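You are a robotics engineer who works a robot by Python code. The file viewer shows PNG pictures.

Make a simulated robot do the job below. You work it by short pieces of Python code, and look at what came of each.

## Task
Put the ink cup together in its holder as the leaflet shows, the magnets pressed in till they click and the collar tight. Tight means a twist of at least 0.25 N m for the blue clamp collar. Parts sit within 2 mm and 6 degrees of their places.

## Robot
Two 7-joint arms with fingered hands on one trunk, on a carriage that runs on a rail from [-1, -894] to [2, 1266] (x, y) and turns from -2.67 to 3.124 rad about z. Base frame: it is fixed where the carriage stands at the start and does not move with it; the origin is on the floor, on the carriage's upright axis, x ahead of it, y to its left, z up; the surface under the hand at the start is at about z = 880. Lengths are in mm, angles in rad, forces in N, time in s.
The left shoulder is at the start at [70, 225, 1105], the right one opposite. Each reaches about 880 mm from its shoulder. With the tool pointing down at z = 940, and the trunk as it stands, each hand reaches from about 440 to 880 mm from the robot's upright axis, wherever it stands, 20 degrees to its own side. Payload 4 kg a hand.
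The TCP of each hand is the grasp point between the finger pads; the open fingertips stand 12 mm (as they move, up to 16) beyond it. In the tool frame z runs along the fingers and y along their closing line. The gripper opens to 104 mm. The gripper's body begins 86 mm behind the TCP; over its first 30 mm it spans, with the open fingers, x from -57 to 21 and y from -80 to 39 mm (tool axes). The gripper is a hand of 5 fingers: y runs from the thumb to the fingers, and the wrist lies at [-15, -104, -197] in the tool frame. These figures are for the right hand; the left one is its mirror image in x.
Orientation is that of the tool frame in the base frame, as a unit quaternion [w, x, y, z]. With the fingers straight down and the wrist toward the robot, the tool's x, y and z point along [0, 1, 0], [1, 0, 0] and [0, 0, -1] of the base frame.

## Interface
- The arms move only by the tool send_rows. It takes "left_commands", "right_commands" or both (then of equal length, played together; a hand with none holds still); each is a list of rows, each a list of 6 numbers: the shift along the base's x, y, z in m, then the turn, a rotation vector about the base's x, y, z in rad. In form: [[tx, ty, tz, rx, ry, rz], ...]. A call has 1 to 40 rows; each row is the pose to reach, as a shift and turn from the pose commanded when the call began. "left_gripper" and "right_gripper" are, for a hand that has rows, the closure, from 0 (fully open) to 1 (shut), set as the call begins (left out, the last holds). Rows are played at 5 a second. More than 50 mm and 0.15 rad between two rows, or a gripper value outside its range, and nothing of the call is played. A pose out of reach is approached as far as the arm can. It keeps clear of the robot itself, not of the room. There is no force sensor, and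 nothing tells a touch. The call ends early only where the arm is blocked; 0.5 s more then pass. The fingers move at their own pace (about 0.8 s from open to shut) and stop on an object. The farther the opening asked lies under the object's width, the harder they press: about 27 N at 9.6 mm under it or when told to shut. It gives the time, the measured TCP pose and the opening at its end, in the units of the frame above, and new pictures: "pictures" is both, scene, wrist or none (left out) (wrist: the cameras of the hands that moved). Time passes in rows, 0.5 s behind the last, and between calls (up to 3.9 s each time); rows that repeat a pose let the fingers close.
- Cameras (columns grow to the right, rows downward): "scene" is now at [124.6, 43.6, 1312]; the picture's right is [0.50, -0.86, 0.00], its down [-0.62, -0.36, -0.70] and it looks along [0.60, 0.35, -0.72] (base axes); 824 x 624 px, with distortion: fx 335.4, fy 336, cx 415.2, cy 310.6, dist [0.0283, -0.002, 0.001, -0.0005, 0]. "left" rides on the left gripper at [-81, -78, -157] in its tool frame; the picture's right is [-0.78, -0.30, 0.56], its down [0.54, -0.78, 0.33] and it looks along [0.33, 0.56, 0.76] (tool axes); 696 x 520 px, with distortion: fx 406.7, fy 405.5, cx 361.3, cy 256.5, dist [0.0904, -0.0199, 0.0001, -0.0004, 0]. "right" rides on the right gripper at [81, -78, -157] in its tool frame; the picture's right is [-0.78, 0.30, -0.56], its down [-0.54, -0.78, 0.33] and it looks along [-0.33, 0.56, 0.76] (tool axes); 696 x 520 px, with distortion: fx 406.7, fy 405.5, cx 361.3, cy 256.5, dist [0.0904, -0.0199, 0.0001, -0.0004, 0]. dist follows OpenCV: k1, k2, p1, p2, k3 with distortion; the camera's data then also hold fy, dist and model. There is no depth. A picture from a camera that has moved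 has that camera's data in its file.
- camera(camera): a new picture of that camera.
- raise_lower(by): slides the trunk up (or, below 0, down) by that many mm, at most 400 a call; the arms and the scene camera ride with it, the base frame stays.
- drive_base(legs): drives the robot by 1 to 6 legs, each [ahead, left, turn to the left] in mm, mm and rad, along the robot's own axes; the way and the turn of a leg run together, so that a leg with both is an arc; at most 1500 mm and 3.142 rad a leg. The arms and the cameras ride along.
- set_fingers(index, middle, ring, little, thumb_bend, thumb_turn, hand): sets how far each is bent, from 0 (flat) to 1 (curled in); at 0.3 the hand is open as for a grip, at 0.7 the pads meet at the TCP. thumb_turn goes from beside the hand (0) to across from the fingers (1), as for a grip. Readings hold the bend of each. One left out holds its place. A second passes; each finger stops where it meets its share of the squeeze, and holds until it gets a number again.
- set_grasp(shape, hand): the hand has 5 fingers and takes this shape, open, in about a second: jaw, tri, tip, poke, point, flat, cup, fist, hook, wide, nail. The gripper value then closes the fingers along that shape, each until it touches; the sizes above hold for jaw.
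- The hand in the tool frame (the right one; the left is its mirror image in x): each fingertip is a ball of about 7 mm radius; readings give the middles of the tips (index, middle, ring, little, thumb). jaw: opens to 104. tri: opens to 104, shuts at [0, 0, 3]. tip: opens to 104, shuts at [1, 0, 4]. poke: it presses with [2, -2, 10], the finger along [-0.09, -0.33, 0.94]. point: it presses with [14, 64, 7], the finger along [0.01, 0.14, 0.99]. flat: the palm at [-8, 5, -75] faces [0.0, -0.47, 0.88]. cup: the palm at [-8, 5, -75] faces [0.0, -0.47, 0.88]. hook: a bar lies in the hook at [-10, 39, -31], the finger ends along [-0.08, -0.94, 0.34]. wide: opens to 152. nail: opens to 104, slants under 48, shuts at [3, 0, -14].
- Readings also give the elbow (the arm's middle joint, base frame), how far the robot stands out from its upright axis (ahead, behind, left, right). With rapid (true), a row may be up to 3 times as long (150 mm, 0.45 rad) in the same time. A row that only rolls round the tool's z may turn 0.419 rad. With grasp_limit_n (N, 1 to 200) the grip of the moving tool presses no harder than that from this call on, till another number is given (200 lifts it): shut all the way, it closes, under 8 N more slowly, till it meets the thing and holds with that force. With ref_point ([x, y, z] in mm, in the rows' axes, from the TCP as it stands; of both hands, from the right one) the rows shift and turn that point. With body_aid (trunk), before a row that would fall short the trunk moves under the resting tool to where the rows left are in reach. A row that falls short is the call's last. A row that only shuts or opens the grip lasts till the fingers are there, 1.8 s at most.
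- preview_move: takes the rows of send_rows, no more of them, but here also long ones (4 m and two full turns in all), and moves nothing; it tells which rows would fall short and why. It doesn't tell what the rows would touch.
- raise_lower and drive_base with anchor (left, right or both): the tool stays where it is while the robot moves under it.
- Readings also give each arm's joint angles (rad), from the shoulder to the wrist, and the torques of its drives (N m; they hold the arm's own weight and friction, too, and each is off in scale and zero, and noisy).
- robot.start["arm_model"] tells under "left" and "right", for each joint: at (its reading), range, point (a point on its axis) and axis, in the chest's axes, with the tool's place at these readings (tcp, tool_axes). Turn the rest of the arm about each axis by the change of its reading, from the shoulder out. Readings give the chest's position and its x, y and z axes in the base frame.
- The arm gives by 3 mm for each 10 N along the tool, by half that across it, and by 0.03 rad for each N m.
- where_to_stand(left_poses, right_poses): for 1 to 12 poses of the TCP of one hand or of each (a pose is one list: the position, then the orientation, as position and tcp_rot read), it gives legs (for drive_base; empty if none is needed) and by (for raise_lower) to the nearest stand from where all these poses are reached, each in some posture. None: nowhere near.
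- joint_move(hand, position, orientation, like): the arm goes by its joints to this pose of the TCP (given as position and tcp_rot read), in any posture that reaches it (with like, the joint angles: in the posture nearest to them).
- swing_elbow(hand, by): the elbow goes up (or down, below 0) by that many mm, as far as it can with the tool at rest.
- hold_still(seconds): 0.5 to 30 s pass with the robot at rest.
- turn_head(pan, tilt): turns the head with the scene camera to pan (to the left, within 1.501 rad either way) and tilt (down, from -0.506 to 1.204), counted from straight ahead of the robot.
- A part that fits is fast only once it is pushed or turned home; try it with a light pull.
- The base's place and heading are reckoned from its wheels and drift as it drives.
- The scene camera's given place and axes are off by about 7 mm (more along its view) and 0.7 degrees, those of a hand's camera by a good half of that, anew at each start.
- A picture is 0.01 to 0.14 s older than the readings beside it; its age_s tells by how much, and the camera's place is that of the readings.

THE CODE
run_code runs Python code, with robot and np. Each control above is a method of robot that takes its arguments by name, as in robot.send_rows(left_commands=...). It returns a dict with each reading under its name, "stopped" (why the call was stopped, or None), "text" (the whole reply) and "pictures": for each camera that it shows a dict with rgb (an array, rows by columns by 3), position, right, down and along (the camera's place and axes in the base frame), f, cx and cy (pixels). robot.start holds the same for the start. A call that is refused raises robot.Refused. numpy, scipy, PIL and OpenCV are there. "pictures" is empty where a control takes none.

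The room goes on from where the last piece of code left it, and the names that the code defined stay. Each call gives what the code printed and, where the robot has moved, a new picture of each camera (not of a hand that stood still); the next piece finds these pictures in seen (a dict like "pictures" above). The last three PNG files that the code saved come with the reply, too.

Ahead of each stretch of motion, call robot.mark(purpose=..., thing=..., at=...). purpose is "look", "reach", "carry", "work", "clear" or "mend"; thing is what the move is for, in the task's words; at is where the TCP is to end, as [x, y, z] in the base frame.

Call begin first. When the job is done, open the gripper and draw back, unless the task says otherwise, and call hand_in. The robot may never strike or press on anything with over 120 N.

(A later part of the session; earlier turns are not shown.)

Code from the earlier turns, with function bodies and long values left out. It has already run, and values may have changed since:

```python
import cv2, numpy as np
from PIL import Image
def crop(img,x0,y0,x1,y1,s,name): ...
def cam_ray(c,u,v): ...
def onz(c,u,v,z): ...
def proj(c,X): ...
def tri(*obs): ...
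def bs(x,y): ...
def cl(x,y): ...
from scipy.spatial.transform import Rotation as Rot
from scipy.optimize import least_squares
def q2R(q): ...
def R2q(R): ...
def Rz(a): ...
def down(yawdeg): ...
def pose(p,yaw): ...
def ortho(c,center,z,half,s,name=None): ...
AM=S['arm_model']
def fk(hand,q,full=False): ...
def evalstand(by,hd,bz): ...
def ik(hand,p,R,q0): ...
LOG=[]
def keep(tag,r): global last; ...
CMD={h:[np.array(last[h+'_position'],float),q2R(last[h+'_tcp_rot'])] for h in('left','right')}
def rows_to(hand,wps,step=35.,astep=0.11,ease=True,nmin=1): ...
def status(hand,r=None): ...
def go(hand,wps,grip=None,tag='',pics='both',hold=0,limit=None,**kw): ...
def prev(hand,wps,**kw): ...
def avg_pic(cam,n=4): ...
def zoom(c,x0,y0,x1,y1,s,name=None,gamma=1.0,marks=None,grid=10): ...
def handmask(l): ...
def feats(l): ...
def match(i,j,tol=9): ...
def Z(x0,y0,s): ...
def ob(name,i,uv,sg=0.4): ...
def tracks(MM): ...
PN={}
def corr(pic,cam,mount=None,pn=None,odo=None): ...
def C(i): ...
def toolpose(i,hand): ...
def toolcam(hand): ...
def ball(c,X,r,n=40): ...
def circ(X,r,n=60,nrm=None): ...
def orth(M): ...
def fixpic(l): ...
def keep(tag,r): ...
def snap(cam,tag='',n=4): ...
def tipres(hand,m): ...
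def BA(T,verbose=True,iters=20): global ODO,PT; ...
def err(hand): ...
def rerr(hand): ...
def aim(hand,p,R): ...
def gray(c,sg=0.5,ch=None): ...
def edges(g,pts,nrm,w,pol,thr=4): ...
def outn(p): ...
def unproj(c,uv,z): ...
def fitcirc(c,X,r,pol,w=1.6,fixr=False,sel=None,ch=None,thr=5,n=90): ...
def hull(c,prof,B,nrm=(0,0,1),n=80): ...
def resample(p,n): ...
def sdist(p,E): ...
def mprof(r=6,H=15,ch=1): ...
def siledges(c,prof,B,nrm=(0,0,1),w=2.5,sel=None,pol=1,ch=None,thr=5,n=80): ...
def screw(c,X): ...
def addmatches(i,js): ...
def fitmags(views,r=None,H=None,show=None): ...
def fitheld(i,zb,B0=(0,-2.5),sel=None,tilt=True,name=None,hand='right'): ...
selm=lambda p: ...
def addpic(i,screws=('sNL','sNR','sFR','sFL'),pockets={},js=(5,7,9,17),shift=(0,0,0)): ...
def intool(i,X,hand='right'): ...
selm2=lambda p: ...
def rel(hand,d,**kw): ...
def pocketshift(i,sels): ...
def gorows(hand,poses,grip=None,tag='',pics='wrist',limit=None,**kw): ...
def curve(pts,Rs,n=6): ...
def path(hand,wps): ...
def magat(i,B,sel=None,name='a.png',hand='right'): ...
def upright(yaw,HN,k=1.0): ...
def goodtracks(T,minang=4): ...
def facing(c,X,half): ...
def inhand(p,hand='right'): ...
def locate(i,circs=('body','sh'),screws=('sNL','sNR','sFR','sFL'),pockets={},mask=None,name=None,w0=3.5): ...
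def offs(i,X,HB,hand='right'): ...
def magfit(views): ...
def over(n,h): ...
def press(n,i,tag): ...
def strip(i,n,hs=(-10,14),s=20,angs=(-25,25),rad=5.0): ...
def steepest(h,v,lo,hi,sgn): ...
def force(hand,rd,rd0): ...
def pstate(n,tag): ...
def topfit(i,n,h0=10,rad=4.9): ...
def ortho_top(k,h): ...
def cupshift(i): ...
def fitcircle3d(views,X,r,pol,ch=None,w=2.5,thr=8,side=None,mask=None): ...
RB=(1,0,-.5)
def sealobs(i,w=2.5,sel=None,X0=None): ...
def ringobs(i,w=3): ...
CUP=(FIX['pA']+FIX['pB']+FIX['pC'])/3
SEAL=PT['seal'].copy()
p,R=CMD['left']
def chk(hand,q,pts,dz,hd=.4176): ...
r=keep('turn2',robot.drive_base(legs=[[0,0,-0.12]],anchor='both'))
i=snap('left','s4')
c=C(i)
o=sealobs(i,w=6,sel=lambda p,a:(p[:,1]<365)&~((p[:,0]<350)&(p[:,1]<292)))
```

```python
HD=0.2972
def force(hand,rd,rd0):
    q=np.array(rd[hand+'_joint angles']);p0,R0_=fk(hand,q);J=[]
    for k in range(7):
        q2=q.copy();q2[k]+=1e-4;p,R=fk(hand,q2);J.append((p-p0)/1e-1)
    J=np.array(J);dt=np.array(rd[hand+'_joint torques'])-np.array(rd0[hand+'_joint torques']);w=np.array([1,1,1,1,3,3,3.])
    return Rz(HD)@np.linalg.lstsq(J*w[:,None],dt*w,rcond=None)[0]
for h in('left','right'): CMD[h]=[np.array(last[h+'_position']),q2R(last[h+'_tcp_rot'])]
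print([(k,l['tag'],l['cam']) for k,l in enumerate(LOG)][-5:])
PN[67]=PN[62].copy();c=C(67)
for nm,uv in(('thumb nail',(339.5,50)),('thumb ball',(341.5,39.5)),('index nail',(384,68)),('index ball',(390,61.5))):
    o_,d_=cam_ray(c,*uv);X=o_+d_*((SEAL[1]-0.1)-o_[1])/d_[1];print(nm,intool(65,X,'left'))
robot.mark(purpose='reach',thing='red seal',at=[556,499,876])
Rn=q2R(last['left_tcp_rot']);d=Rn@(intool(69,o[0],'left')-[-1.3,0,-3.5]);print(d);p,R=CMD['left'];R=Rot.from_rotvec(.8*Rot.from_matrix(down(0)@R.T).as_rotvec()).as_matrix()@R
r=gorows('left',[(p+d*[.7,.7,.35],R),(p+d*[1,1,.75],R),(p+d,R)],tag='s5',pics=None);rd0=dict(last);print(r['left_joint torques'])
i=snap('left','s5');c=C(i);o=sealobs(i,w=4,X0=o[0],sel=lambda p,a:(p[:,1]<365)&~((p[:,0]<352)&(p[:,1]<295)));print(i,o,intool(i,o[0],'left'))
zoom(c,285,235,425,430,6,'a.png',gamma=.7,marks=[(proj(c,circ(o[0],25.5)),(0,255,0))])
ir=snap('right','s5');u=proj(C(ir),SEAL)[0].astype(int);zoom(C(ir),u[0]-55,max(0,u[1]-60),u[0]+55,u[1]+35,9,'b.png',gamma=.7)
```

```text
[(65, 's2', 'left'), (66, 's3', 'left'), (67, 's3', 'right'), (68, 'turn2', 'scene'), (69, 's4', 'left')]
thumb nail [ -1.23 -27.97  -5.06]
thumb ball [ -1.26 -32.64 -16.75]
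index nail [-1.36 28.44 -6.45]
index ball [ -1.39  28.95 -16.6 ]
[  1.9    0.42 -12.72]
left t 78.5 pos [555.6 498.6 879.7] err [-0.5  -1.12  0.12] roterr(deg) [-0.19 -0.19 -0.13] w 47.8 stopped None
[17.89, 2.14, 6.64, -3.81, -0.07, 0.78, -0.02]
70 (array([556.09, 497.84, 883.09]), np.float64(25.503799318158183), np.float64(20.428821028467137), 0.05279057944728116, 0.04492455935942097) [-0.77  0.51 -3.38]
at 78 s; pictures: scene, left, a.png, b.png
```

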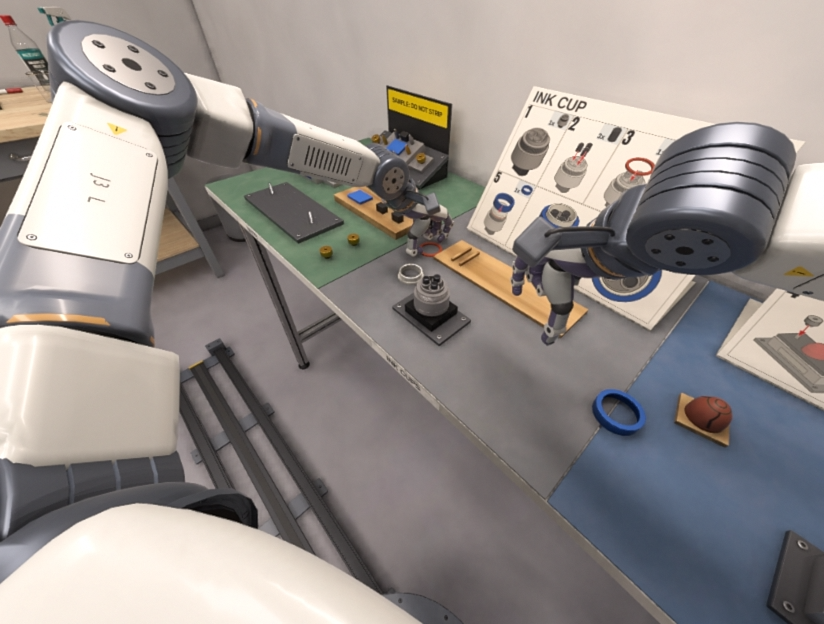

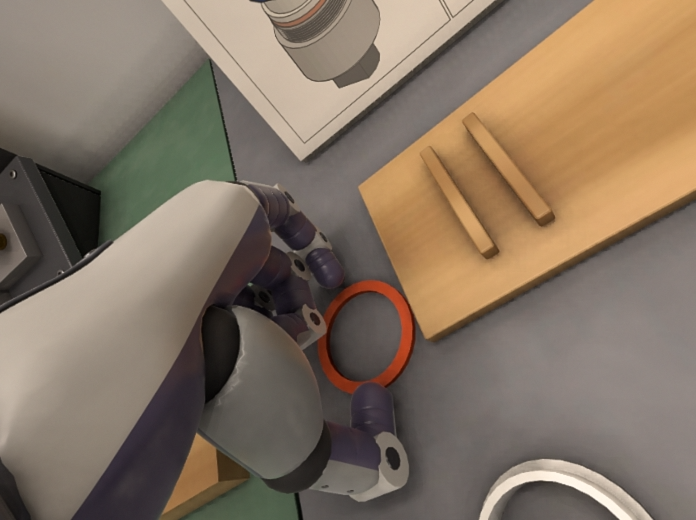

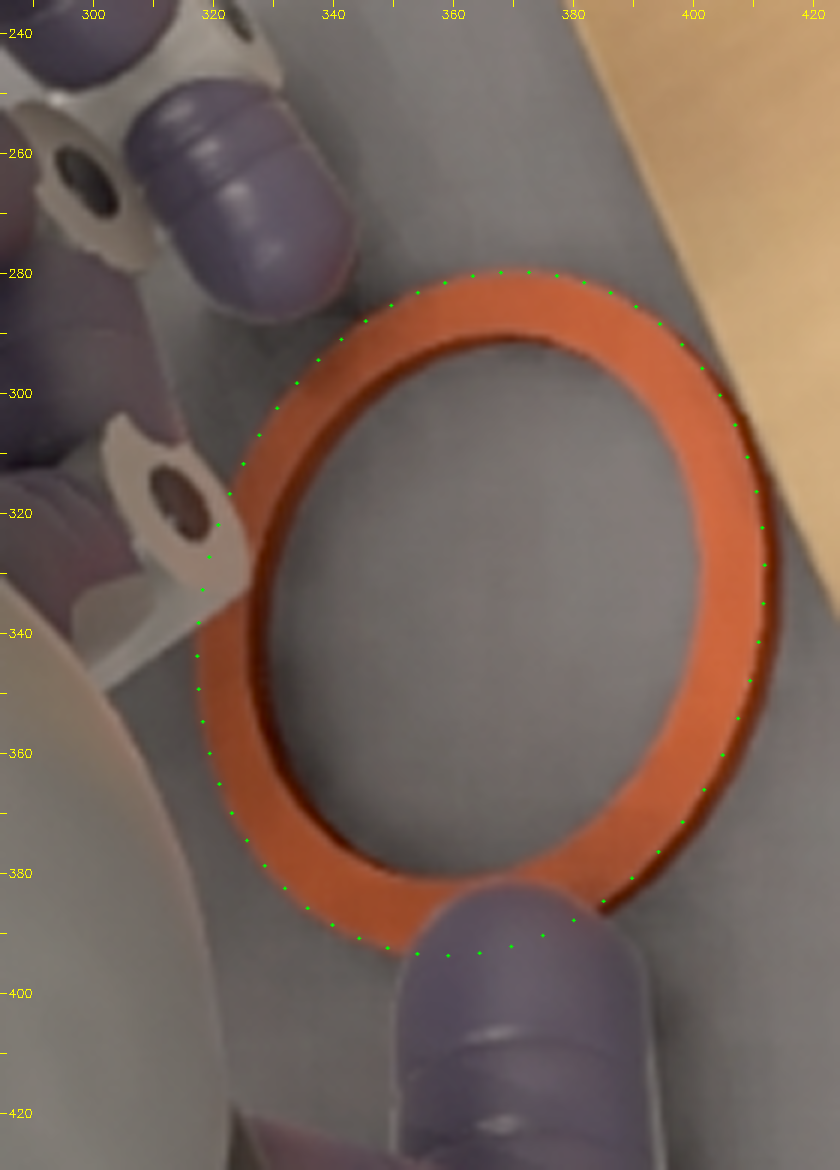

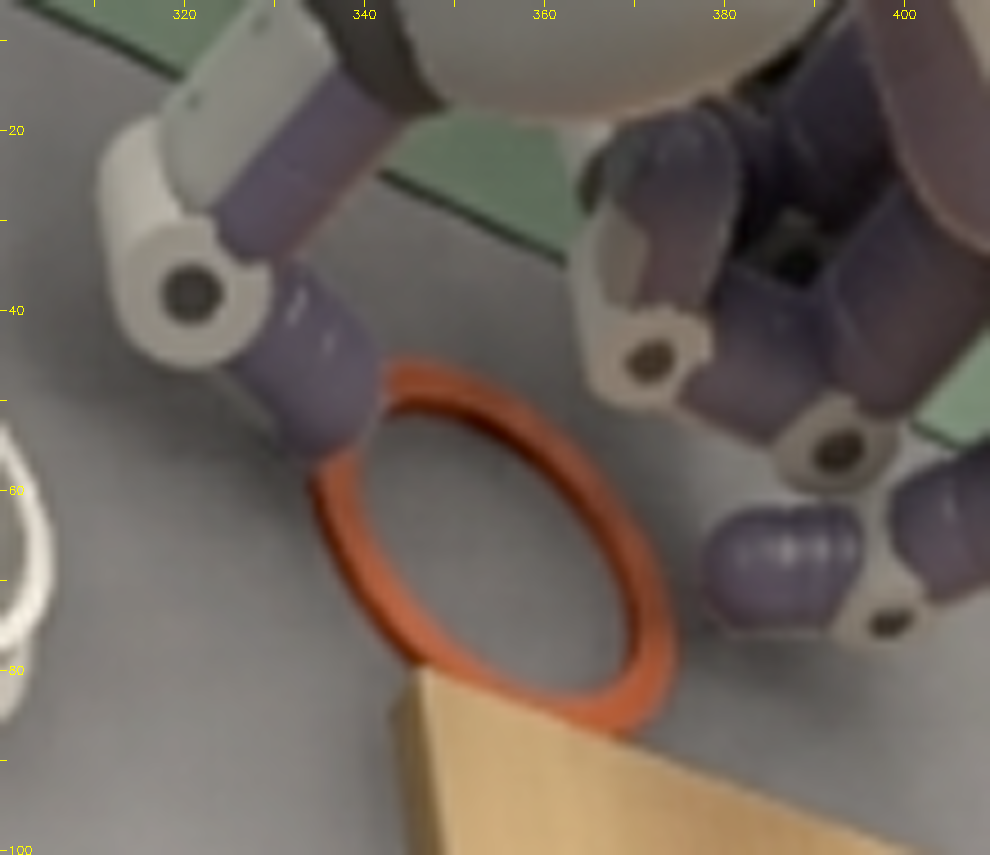

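```python
p,R=CMD['left']
r=gorows('left',[(p+[.3,.3,-3.5],R),(p+[.4,.4,-7],R)],tag='s6',pics=None);print(r['left_joint torques'],force('left',last,rd0),r['left_fingertips'])
i=snap('left','s6');c=C(i);o=sealobs(i,w=4,X0=o[0],sel=lambda p,a:(p[:,1]<365)&(p[:,0]>352));print(i,o,intool(i,o[0],'left'))
zoom(c,285,235,425,430,6,'a.png',gamma=.7,marks=[(proj(c,circ(o[0],25.5)),(0,255,0))])
ir=snap('right','s6');u=proj(C(ir),SEAL)[0].astype(int);zoom(C(ir),u[0]-55,max(0,u[1]-60),u[0]+55,u[1]+35,9,'b.png',gamma=.7)
```

```text
left t 79.3 pos [555.7 500.1 874.4] err [-0.8  -0.02  1.82] roterr(deg) [-0.11 -0.28 -0.13] w 47.5 stopped None
[17.1, 2.61, 5.77, -3.13, -0.13, 0.58, 0.01] [-0.18 -0.41 -1.61] [[-0.9, 31.4, -13.9], [8.8, -4.0, -47.1], [24.6, -6.4, -54.8], [37.5, -7.8, -60.5], [-1.3, -31.1, -14.3]]
72 (array([555.51, 498.43, 883.09]), np.float64(25.50086745890334), np.float64(20.201640782154687), 0.053073664707492085, 0.048997121586914716) [-1.68 -0.13 -8.68]
at 79 s; pictures: scene, left, a.png, b.png
```

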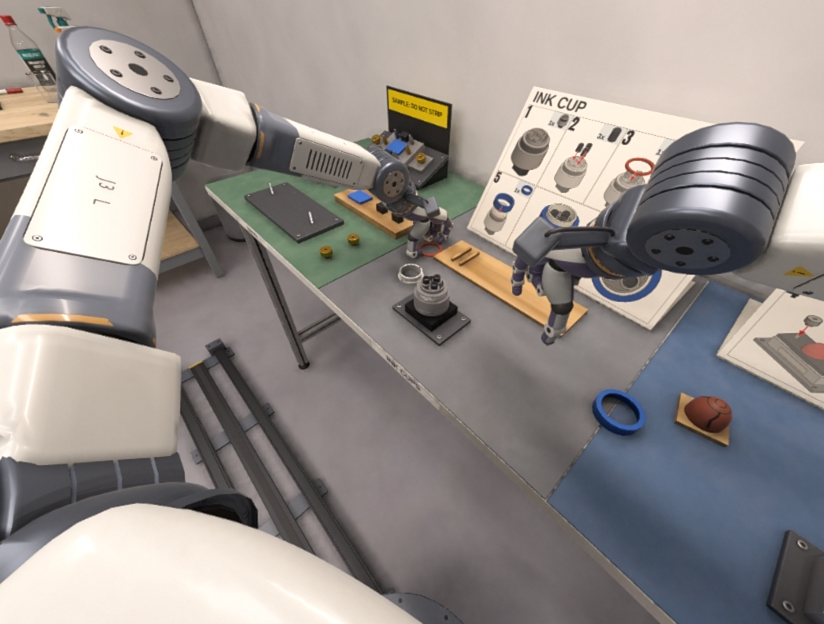

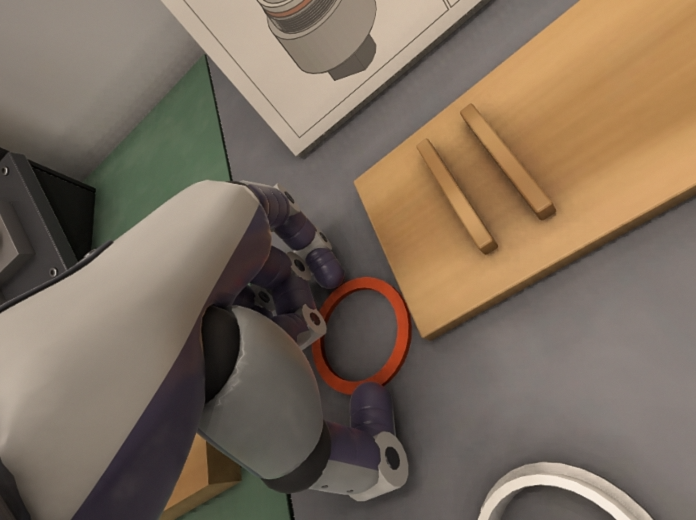

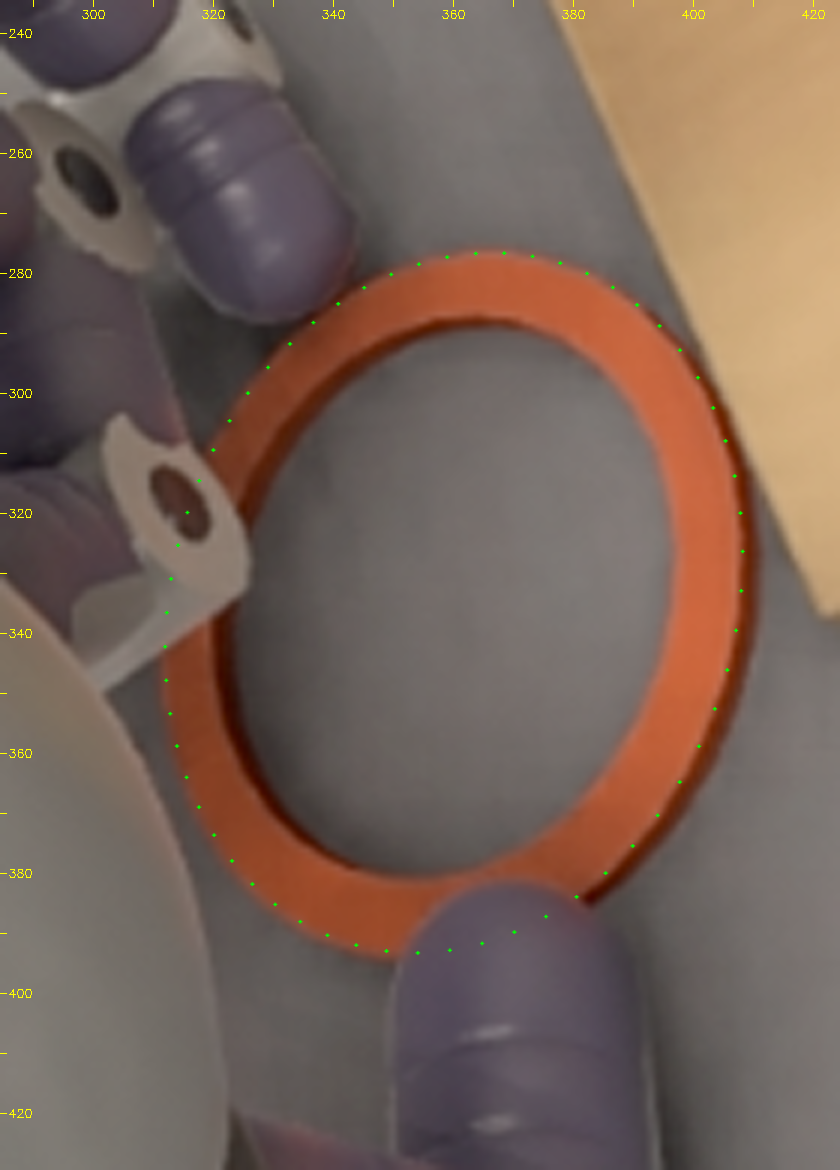

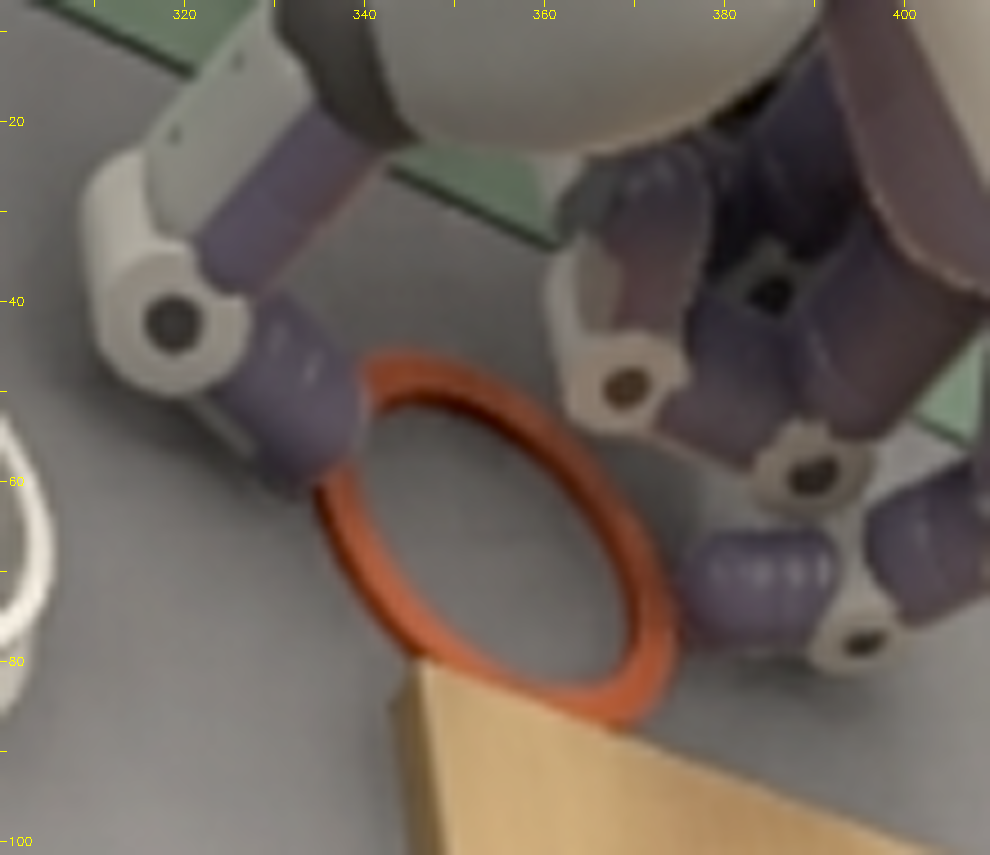

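```python
p,R=CMD['left'];R2=Rot.from_rotvec([0,np.radians(1.3),0]).as_matrix()@R
r=gorows('left',[(p+[0,0,-1.5],R2)],tag='s7',pics=None);print(force('left',last,rd0),r['left_fingertips'])
r=gorows('left',[tuple(CMD['left'])]*2,grip=1,limit=5,tag='s8',pics=None);print(r['left_fingertips'])
i=snap('left','s8');ir=snap('right','s8')
robot.mark(purpose='carry',thing='red seal',at=[415,355,945])
p,R=CMD['left']
r=gorows('left',[(p+[0,0,dz],R) for dz in(5,12,20)],tag='s9',pics=None);print(r['left_fingertips'])
i2=snap('left','s9');ir2=snap('right','s9');print(i,i2,ir2)
Image.fromarray(np.hstack([zoom(C(k),290,245,425,425,5,gamma=.7) for k in(i,i2)])).save('a.png')
Image.fromarray(np.vstack([zoom(C(k),300,15,420,100,7,gamma=.7) for k in(ir,ir2)])).save('b.png')
```

```text
left t 79.9 pos [555.7 499.6 873.9] err [-0.8  -0.52  2.82] roterr(deg) [-0.19 -0.2   0.03] w 47.7 stopped None
[-0.19  0.3  -3.67] [[-1.4, 30.3, -15.0], [8.8, -4.0, -47.1], [24.6, -6.4, -54.8], [37.5, -7.8, -60.5], [-1.3, -31.1, -14.3]]
left t 80.8 pos [555.2 500.  873.9] err [-1.3  -0.12  2.82] roterr(deg) [-0.11 -0.28 -0.13] w 44.5 stopped None
[[-0.6, 29.8, -14.1], [9.2, -3.3, -51.6], [24.8, -6.6, -59.2], [36.2, -8.6, -63.9], [-1.1, -30.3, -14.7]]
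left t 81.8 pos [555.6 499.9 892.6] err [-0.9  -0.22  1.52] roterr(deg) [-0.11  0.05 -0.13] w 43.5 stopped None
[[-1.1, 28.3, -14.2], [8.3, -1.6, -56.5], [24.6, -5.6, -64.5], [37.2, -5.6, -69.1], [-1.1, -30.3, -14.7]]
74 76 77
at 82 s; pictures: scene, left, a.png, b.png
```

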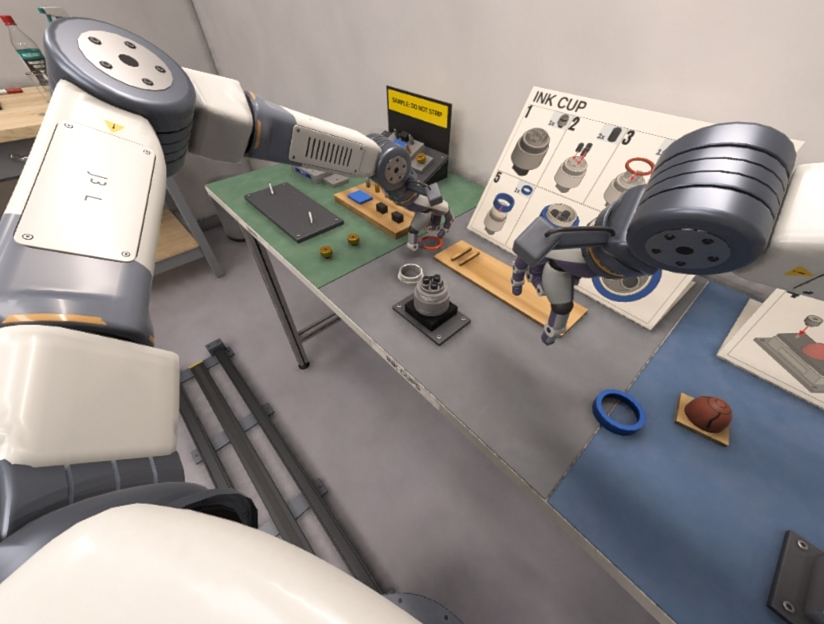

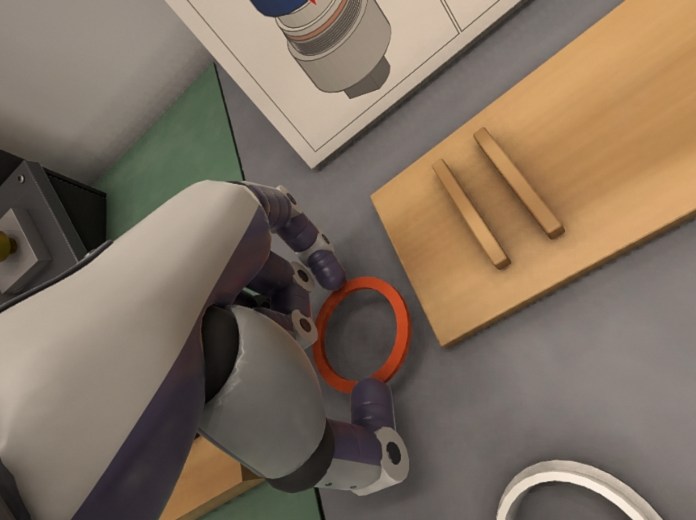

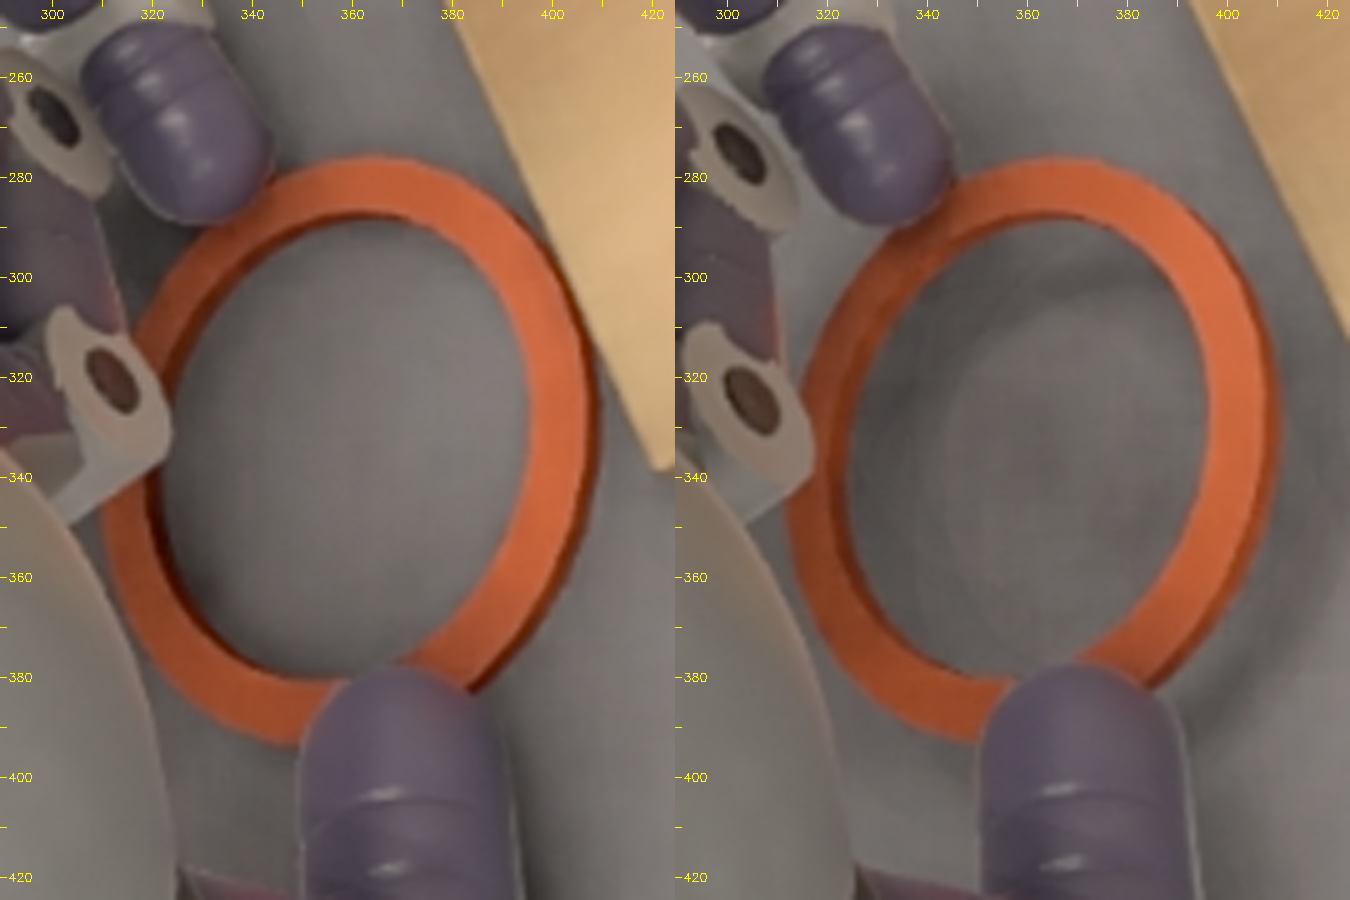

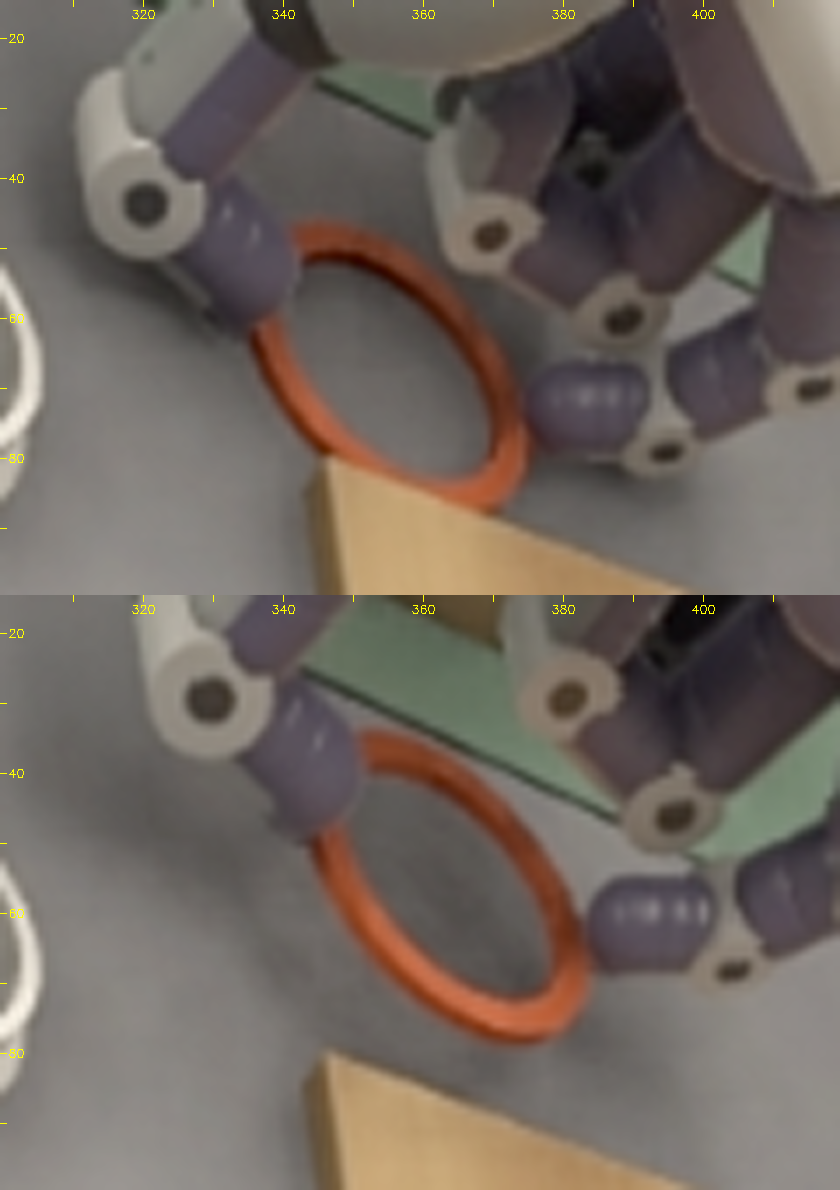

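```python
def onplane(c,uv,X,n):
    K=np.array([[c['f'],0,c['cx']],[0,c['fy'],c['cy']],[0,0,1]])
    p=cv2.undistortPointsIter(np.array(uv,float).reshape(-1,1,2),K,np.array(c['dist']),None,None,(3,50,1e-9))[:,0]
    d=np.outer(p[:,0],c['right'])+np.outer(p[:,1],c['down'])+c['along'];return c['position']+d*(((X-c['position'])@n)/(d@n))[:,None]
def fitpose(c,X,n,circles,mask,ch=None,w0=3,thr=8,name=None,box=None,zs=0.3):
    """circles: (height along n, radius, polarity, side) ; side 'all','near','far'"""
    g=gray(c,ch=ch);sg=np.sign(n[2]);v=np.r_[X,np.array(n[:2])/abs(n[2])];v0=v.copy()
    N=lambda v:np.array([v[3],v[4],sg])/np.linalg.norm([v[3],v[4],1])
    for it in range(3):
        E=[]
        for h,r,pol,side in circles:
            Q=circ(v[:3]+h*N(v),r,120,N(v));p=proj(c,Q);e,ok=edges(g,p,outn(p),(w0,1.8,1.3)[it],pol,thr);ok&=~mask(p)
            dv=c['position']-v[:3];dv=dv-N(v)*(dv@N(v));cs=(Q-v[:3]-h*N(v))@dv/np.linalg.norm(dv)/r
            if side=='near': ok&=cs>.15
            if side=='far': ok&=cs<-.15
            if ok.sum(): E.append((h,r,e[ok]))
        f=lambda v:np.concatenate([np.linalg.norm(onplane(c,e,v[:3]+h*N(v),N(v))-v[:3]-h*N(v),axis=1)-r for h,r,e in E]+[[(v[2]-v0[2])*zs]])
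        s=least_squares(f,v,loss='cauchy',f_scale=.15,x_scale=[1,1,1,.03,.03]);v=s.x
    print('pose',v[:3],'tilt',np.degrees(v[3:]),[len(e[2]) for e in E],round(np.median(np.abs(s.fun)),3))
    if name: zoom(c,*box,name,gamma=.7,marks=[(proj(c,circ(v[:3]+h*N(v),r,50,N(v))),(0,255,0)) for h,r,_,_ in circles])
    return v[:3],N(v)
def tcam(i):
    c=dict(toolcam(LOG[i]['cam']));c['rgb']=LOG[i]['pic']['rgb'];return c
mk=lambda p:((p[:,0]>346)&(p[:,0]<395)&(p[:,1]>372))|((p[:,0]<350)&(p[:,1]<296))|((p[:,0]<327)&(p[:,1]>300)&(p[:,1]<350))
SC=[(0,25.5,-1,'all'),(0,20.35,1,'all')]
for k in (72,74,76): HS,HSn=fitpose(tcam(k),np.array([-1.6,0,-8.8]),np.array([0,0,-1.]),SC,mk,ch=RB,zs=.1)
Rg=upright(0,HSn,1);tg=CUP+[0,0,9.3+2.5+5]-Rg@HS;EL=np.array([-1,-.3,0]);print(tg)
p,R=CMD['left'];wp=path('left',[(p+[-10,-8,45],R),(tg-EL+[35,35,16],Rg),(tg-EL+[0,0,12],Rg),(tg-EL,Rg)])
t=robot.preview_move(left_commands=rows_to('left',wp+[(tg-EL-[0,0,25],Rg)],step=25))['text'];print(t)
if t.startswith('every'):
    r=go('left',wp,tag='t1',step=22,pics=None,hold=1)
    i=snap('left','t1');ir=snap('right','t1');print(i,ir)
    zoom(C(i),290,245,470,445,5,'a.png',gamma=.7);zoom(C(ir),195,20,335,170,7,'b.png',gamma=.7)
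```

```text
pose [-1.98 -0.73 -9.77] tilt [0.03 0.23] [72, 84] 0.044
pose [-1.49 -0.3  -9.97] tilt [-0.11 -1.07] [72, 81] 0.041
pose [-1.66 -0.03 -9.08] tilt [0.24 0.47] [71, 74] 0.043
[414.63 356.85 964.3 ]
every row is in reach
left fingertips at the last pose, as now bent (base frame): [[444.0, 356.0, 954.0], [413.0, 366.0, 997.0], [409.0, 382.0, 1004.0], [409.0, 394.0, 1009.0], [385.0, 356.0, 953.0]]
left t 84.7 pos [415.1 357.9 964.6] err [-0.53  0.75  0.3 ] roterr(deg) [-0.08  0.3   0.16] w 43.5 stopped None
78 79
at 85 s; pictures: scene, left, a.png, b.png
```

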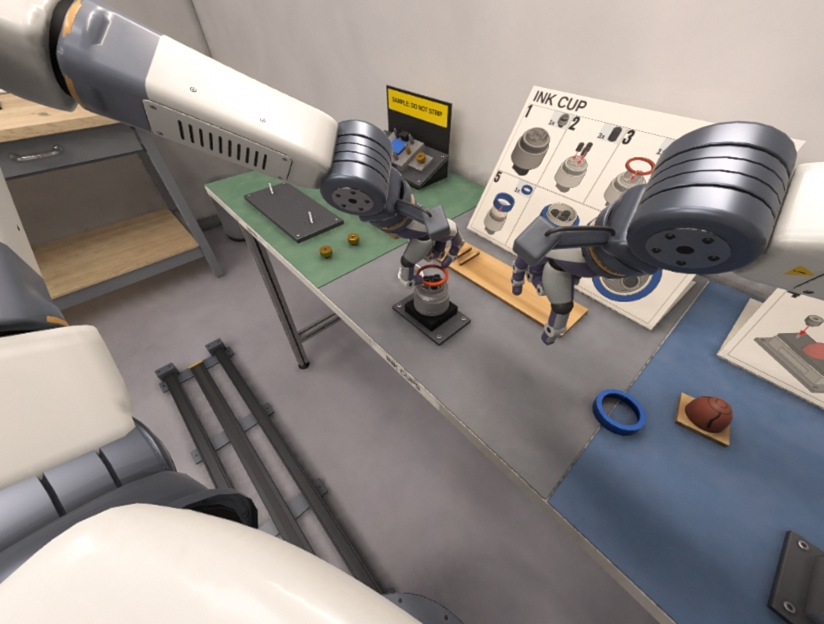

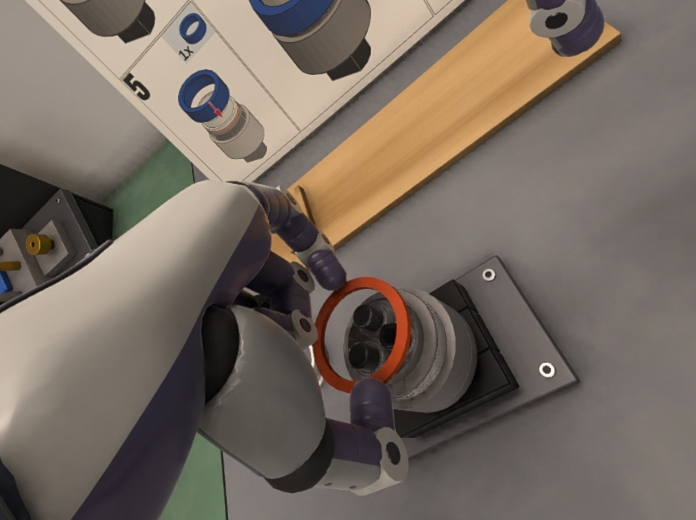

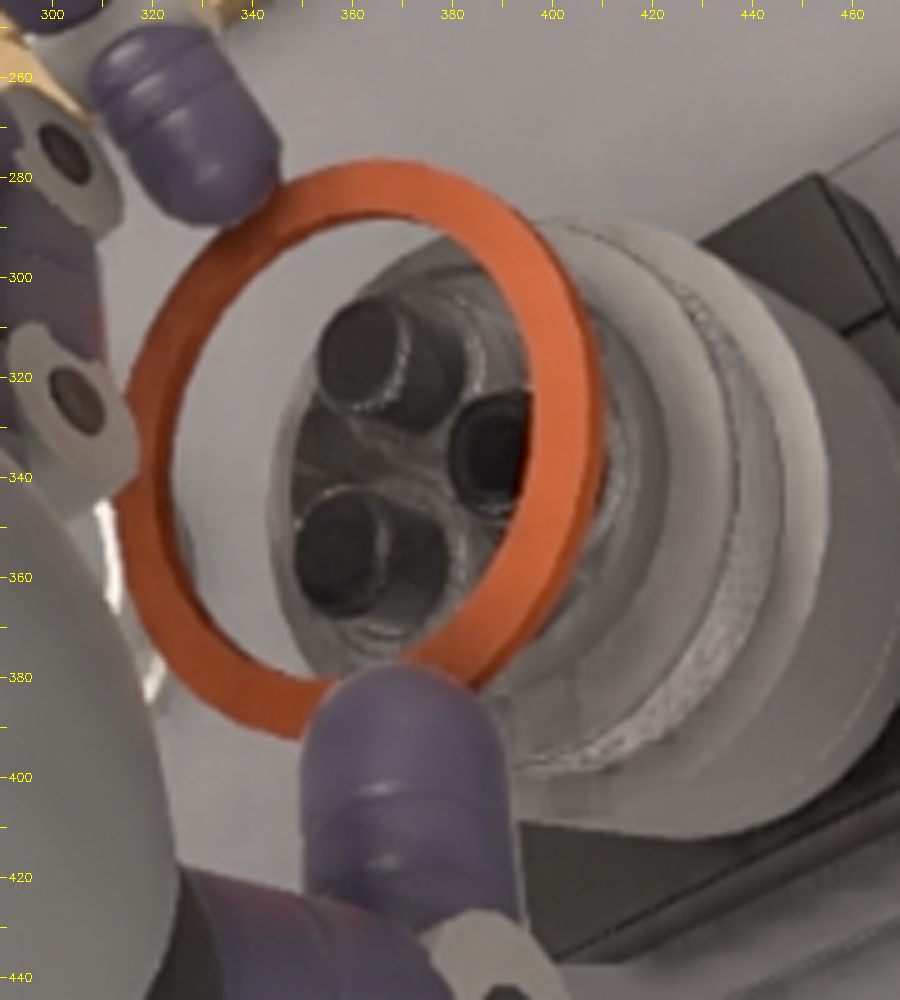

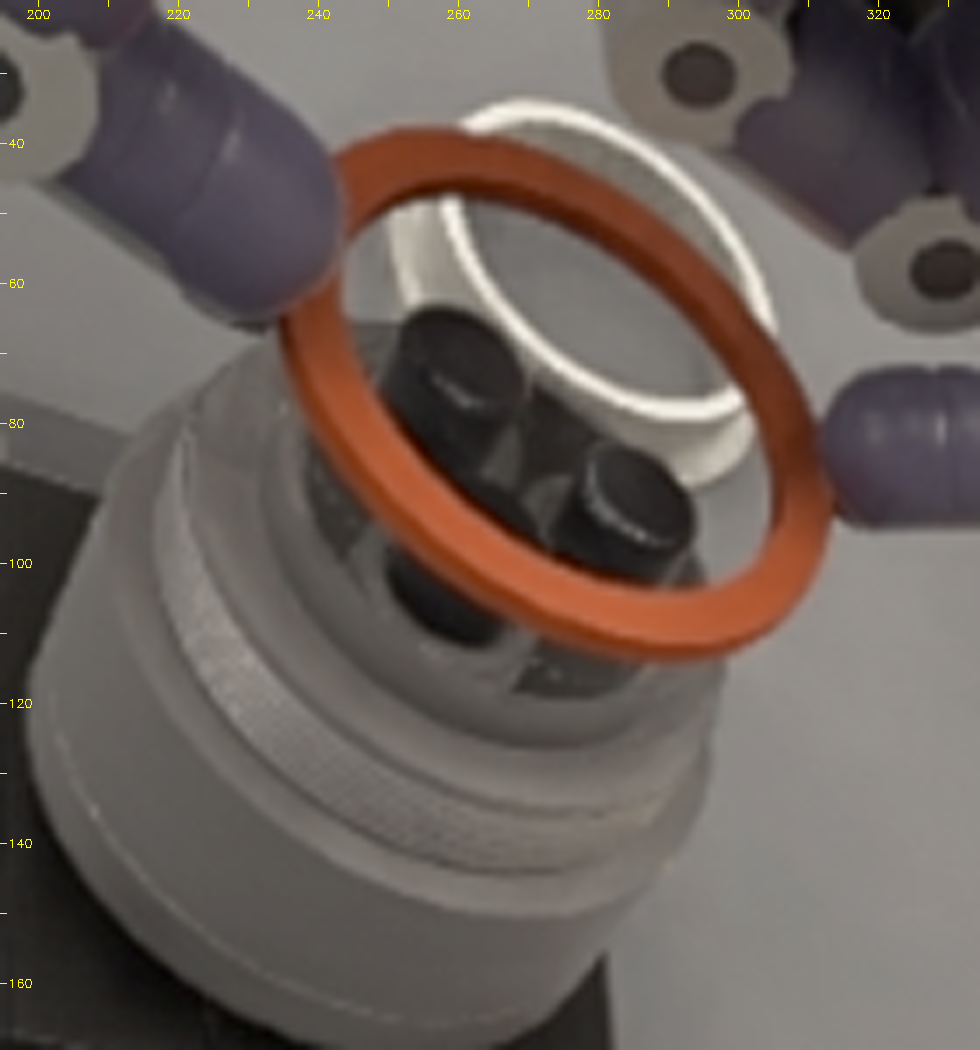

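```python
def fitpose2(views,X,n,circles,ch=None,w0=4,thr=8,tw=0.0):
    """views: list of (cam, mask)"""
    G=[gray(c,ch=ch) for c,_ in views];v=np.r_[X,np.array(n[:2])/abs(n[2])];v0=v.copy()
    N=lambda v:np.array([v[3],v[4],1])/np.linalg.norm([v[3],v[4],1])
    for it in range(3):
        E=[]
        for (c,mask),g in zip(views,G):
            for h,r,pol,side in circles:
                Q=circ(v[:3]+h*N(v),r,120,N(v));p=proj(c,Q);e,ok=edges(g,p,outn(p),(w0,1.8,1.3)[it],pol,thr);ok&=~mask(p)
                dv=c['position']-v[:3];dv=dv-N(v)*(dv@N(v));cs=(Q-v[:3]-h*N(v))@dv/np.linalg.norm(dv)/r
                if side=='near': ok&=cs>.15
                if side=='far': ok&=cs<-.15
                if ok.sum(): E.append((c,h,r,e[ok]))
        f=lambda v:np.concatenate([np.linalg.norm(onplane(c,e,v[:3]+h*N(v),N(v))-v[:3]-h*N(v),axis=1)-r for c,h,r,e in E]+[(v[3:]-v0[3:])*tw,[(v[2]-v0[2])*.05]])
        s=least_squares(f,v,loss='cauchy',f_scale=.15,x_scale=[1,1,1,.03,.03]);v=s.x
    print('rel. to cup',v[:3]-CUP,'tilt',np.degrees(v[3:]),[len(e[3]) for e in E],round(np.median(np.abs(s.fun)),3))
    return v[:3],N(v)
def predicted(i,H,hand):
    c=C(i);t=toolcam(hand);Rc=np.array([c['right'],c['down'],c['along']]);Rt=np.array([t['right'],t['down'],t['along']])
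    return c['position']+Rc.T@(Rt@(np.array(H)-t['position']))
def balls_mask(i,hand,rad=10):
    rd=LOG[i]['rd'];p=np.array(rd[hand+'_position']);R=q2R(rd[hand+'_tcp_rot']);c=C(i);U=[]
    for k in (0,4):
        X=p+R@np.array(rd[hand+'_fingertips'][k]);u=proj(c,X)[0];U.append((u,rad*c['f']/((X-c['position'])@c['along'])*1.15))
    return lambda q:np.any([np.linalg.norm(q-u,axis=1)<r for u,r in U],0)
mL=lambda p:(p[:,0]<398)&(p[:,1]>370)
def both(i,ir,H,circles,mk,ch,screwsL=('sNR','sFR'),circs=('body','sh'),w0=4,tw=0):
    cl_=locate(i,circs=circs,screws=screwsL,mask=mL);PN[ir]=PN.get(ir,PN[62]).copy();cr_=locate(ir,circs=circs,mask=lambda p:p[:,1]<92)
    X0=predicted(i,H,'left');mr=balls_mask(ir,'left')
    fitpose2([(cl_,mk)],X0,[0,0,1],circles,ch=ch,w0=w0,tw=tw);fitpose2([(cr_,mr)],X0,[0,0,1],circles,ch=ch,w0=w0,tw=tw)
    X,n=fitpose2([(cl_,mk),(cr_,mr)],X0,[0,0,1],circles,ch=ch,w0=w0,tw=tw);return X,n
HS,HSn=fitpose(tcam(78),HS,HSn,SC,mk,ch=RB,zs=.1)
X,n=both(78,79,HS,SC,mk,RB)
for k in (62,9,17,26):
    c=C(k);f=facing(c,CUP,60);print(k,fitcirc(c,CUP,20,-1,sel=lambda p,a:f(p,a)&~inhand(p),thr=6)[:2])
print(fitcircle3d((9,17,26,7,62,32),CUP,20,-1,side=('near',70),w=1.5,mask=lambda p,i:inhand(p)))
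```

```text
pose [-1.84 -0.24 -9.57] tilt [0.81 0.54] [48, 72] 0.06
loc 78 [-0.02  0.27  0.1 ] [-0.35  0.09 -0.03] screws 2 edges [35, 36] res 0.14
loc 79 [-0.11 -0.4   0.3 ] [-0.07 -0.02  0.02] screws 2 edges [35, 31] res 0.16
rel. to cup [ 0.12  1.07 17.99] tilt [0.6  1.12] [49, 73] 0.06
rel. to cup [ 0.21  0.91 17.86] tilt [0.05 0.47] [53, 86] 0.09
rel. to cup [ 0.53  1.44 17.32] tilt [0.05 0.36] [50, 74, 52, 86] 0.091
62 (array([414.74, 355.39, 956.57]), np.float64(20.01911931838546))
9 (array([414.86, 355.26, 956.57]), np.float64(20.140712040724626))
17 (array([414.52, 355.09, 956.57]), np.float64(19.93233028355526))
26 (array([414.66, 355.15, 956.57]), np.float64(20.037825114052303))
[414.53 355.09 956.71  19.98] {9: 35, 17: 35, 26: 31, 7: 35, 62: 35, 32: 35} 0.07
[414.53 355.09 956.71  19.98]
at 85 s; pictures: none, as the robot has not moved
```

```python
d=np.array([-.3,-1.25,-13.6]);p,R=CMD['left']
r=gorows('left',[(p+d*[.8,.8,.25],R),(p+d*[1,1,.55],R),(p+d*[1,1,.85],R),(p+d,R)],tag='t2',pics=None)
i=snap('left','t2');ir=snap('right','t2');print(i,ir)
PN[ir]=PN[79].copy();X,n=both(i,ir,HS,SC,mk,RB)
def show2(i,ir,extra=()):
    a=zoom(C(i),300,262,440,412,6,gamma=.6,marks=[(proj(C(i),circ(CUP,20,40)),(255,255,0))]+[(proj(C(i),q),col) for q,col in extra])
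    b=zoom(C(ir),212,40,322,140,9,gamma=.6,marks=[(proj(C(ir),circ(CUP,20,40)),(255,255,0))]+[(proj(C(ir),q),col) for q,col in extra])
    Image.fromarray(np.hstack([a,b])).save('a.png')
show2(i,ir)
```

```text
left t 85.9 pos [414.3 356.7 950.6] err [-1.03  0.8  -0.1 ] roterr(deg) [0.   0.22 0.  ] w 43.5 stopped None
80 81
loc 80 [-0.07 -0.36  0.19] [-0.37  0.08  0.01] screws 2 edges [32, 6] res 0.12
loc 81 [-0.13 -0.48  0.55] [-0.07  0.03  0.01] screws 2 edges [33] res 0.15
rel. to cup [-0.4  -0.52  3.55] tilt [0.27 0.66] [47, 83] 0.051
rel. to cup [-0.43 -0.67  3.6 ] tilt [0.36 0.37] [50, 98] 0.083
rel. to cup [-0.28 -0.42  3.33] tilt [0.34 0.33] [47, 83, 51, 98] 0.078
at 86 s; pictures: scene, left, a.png
```

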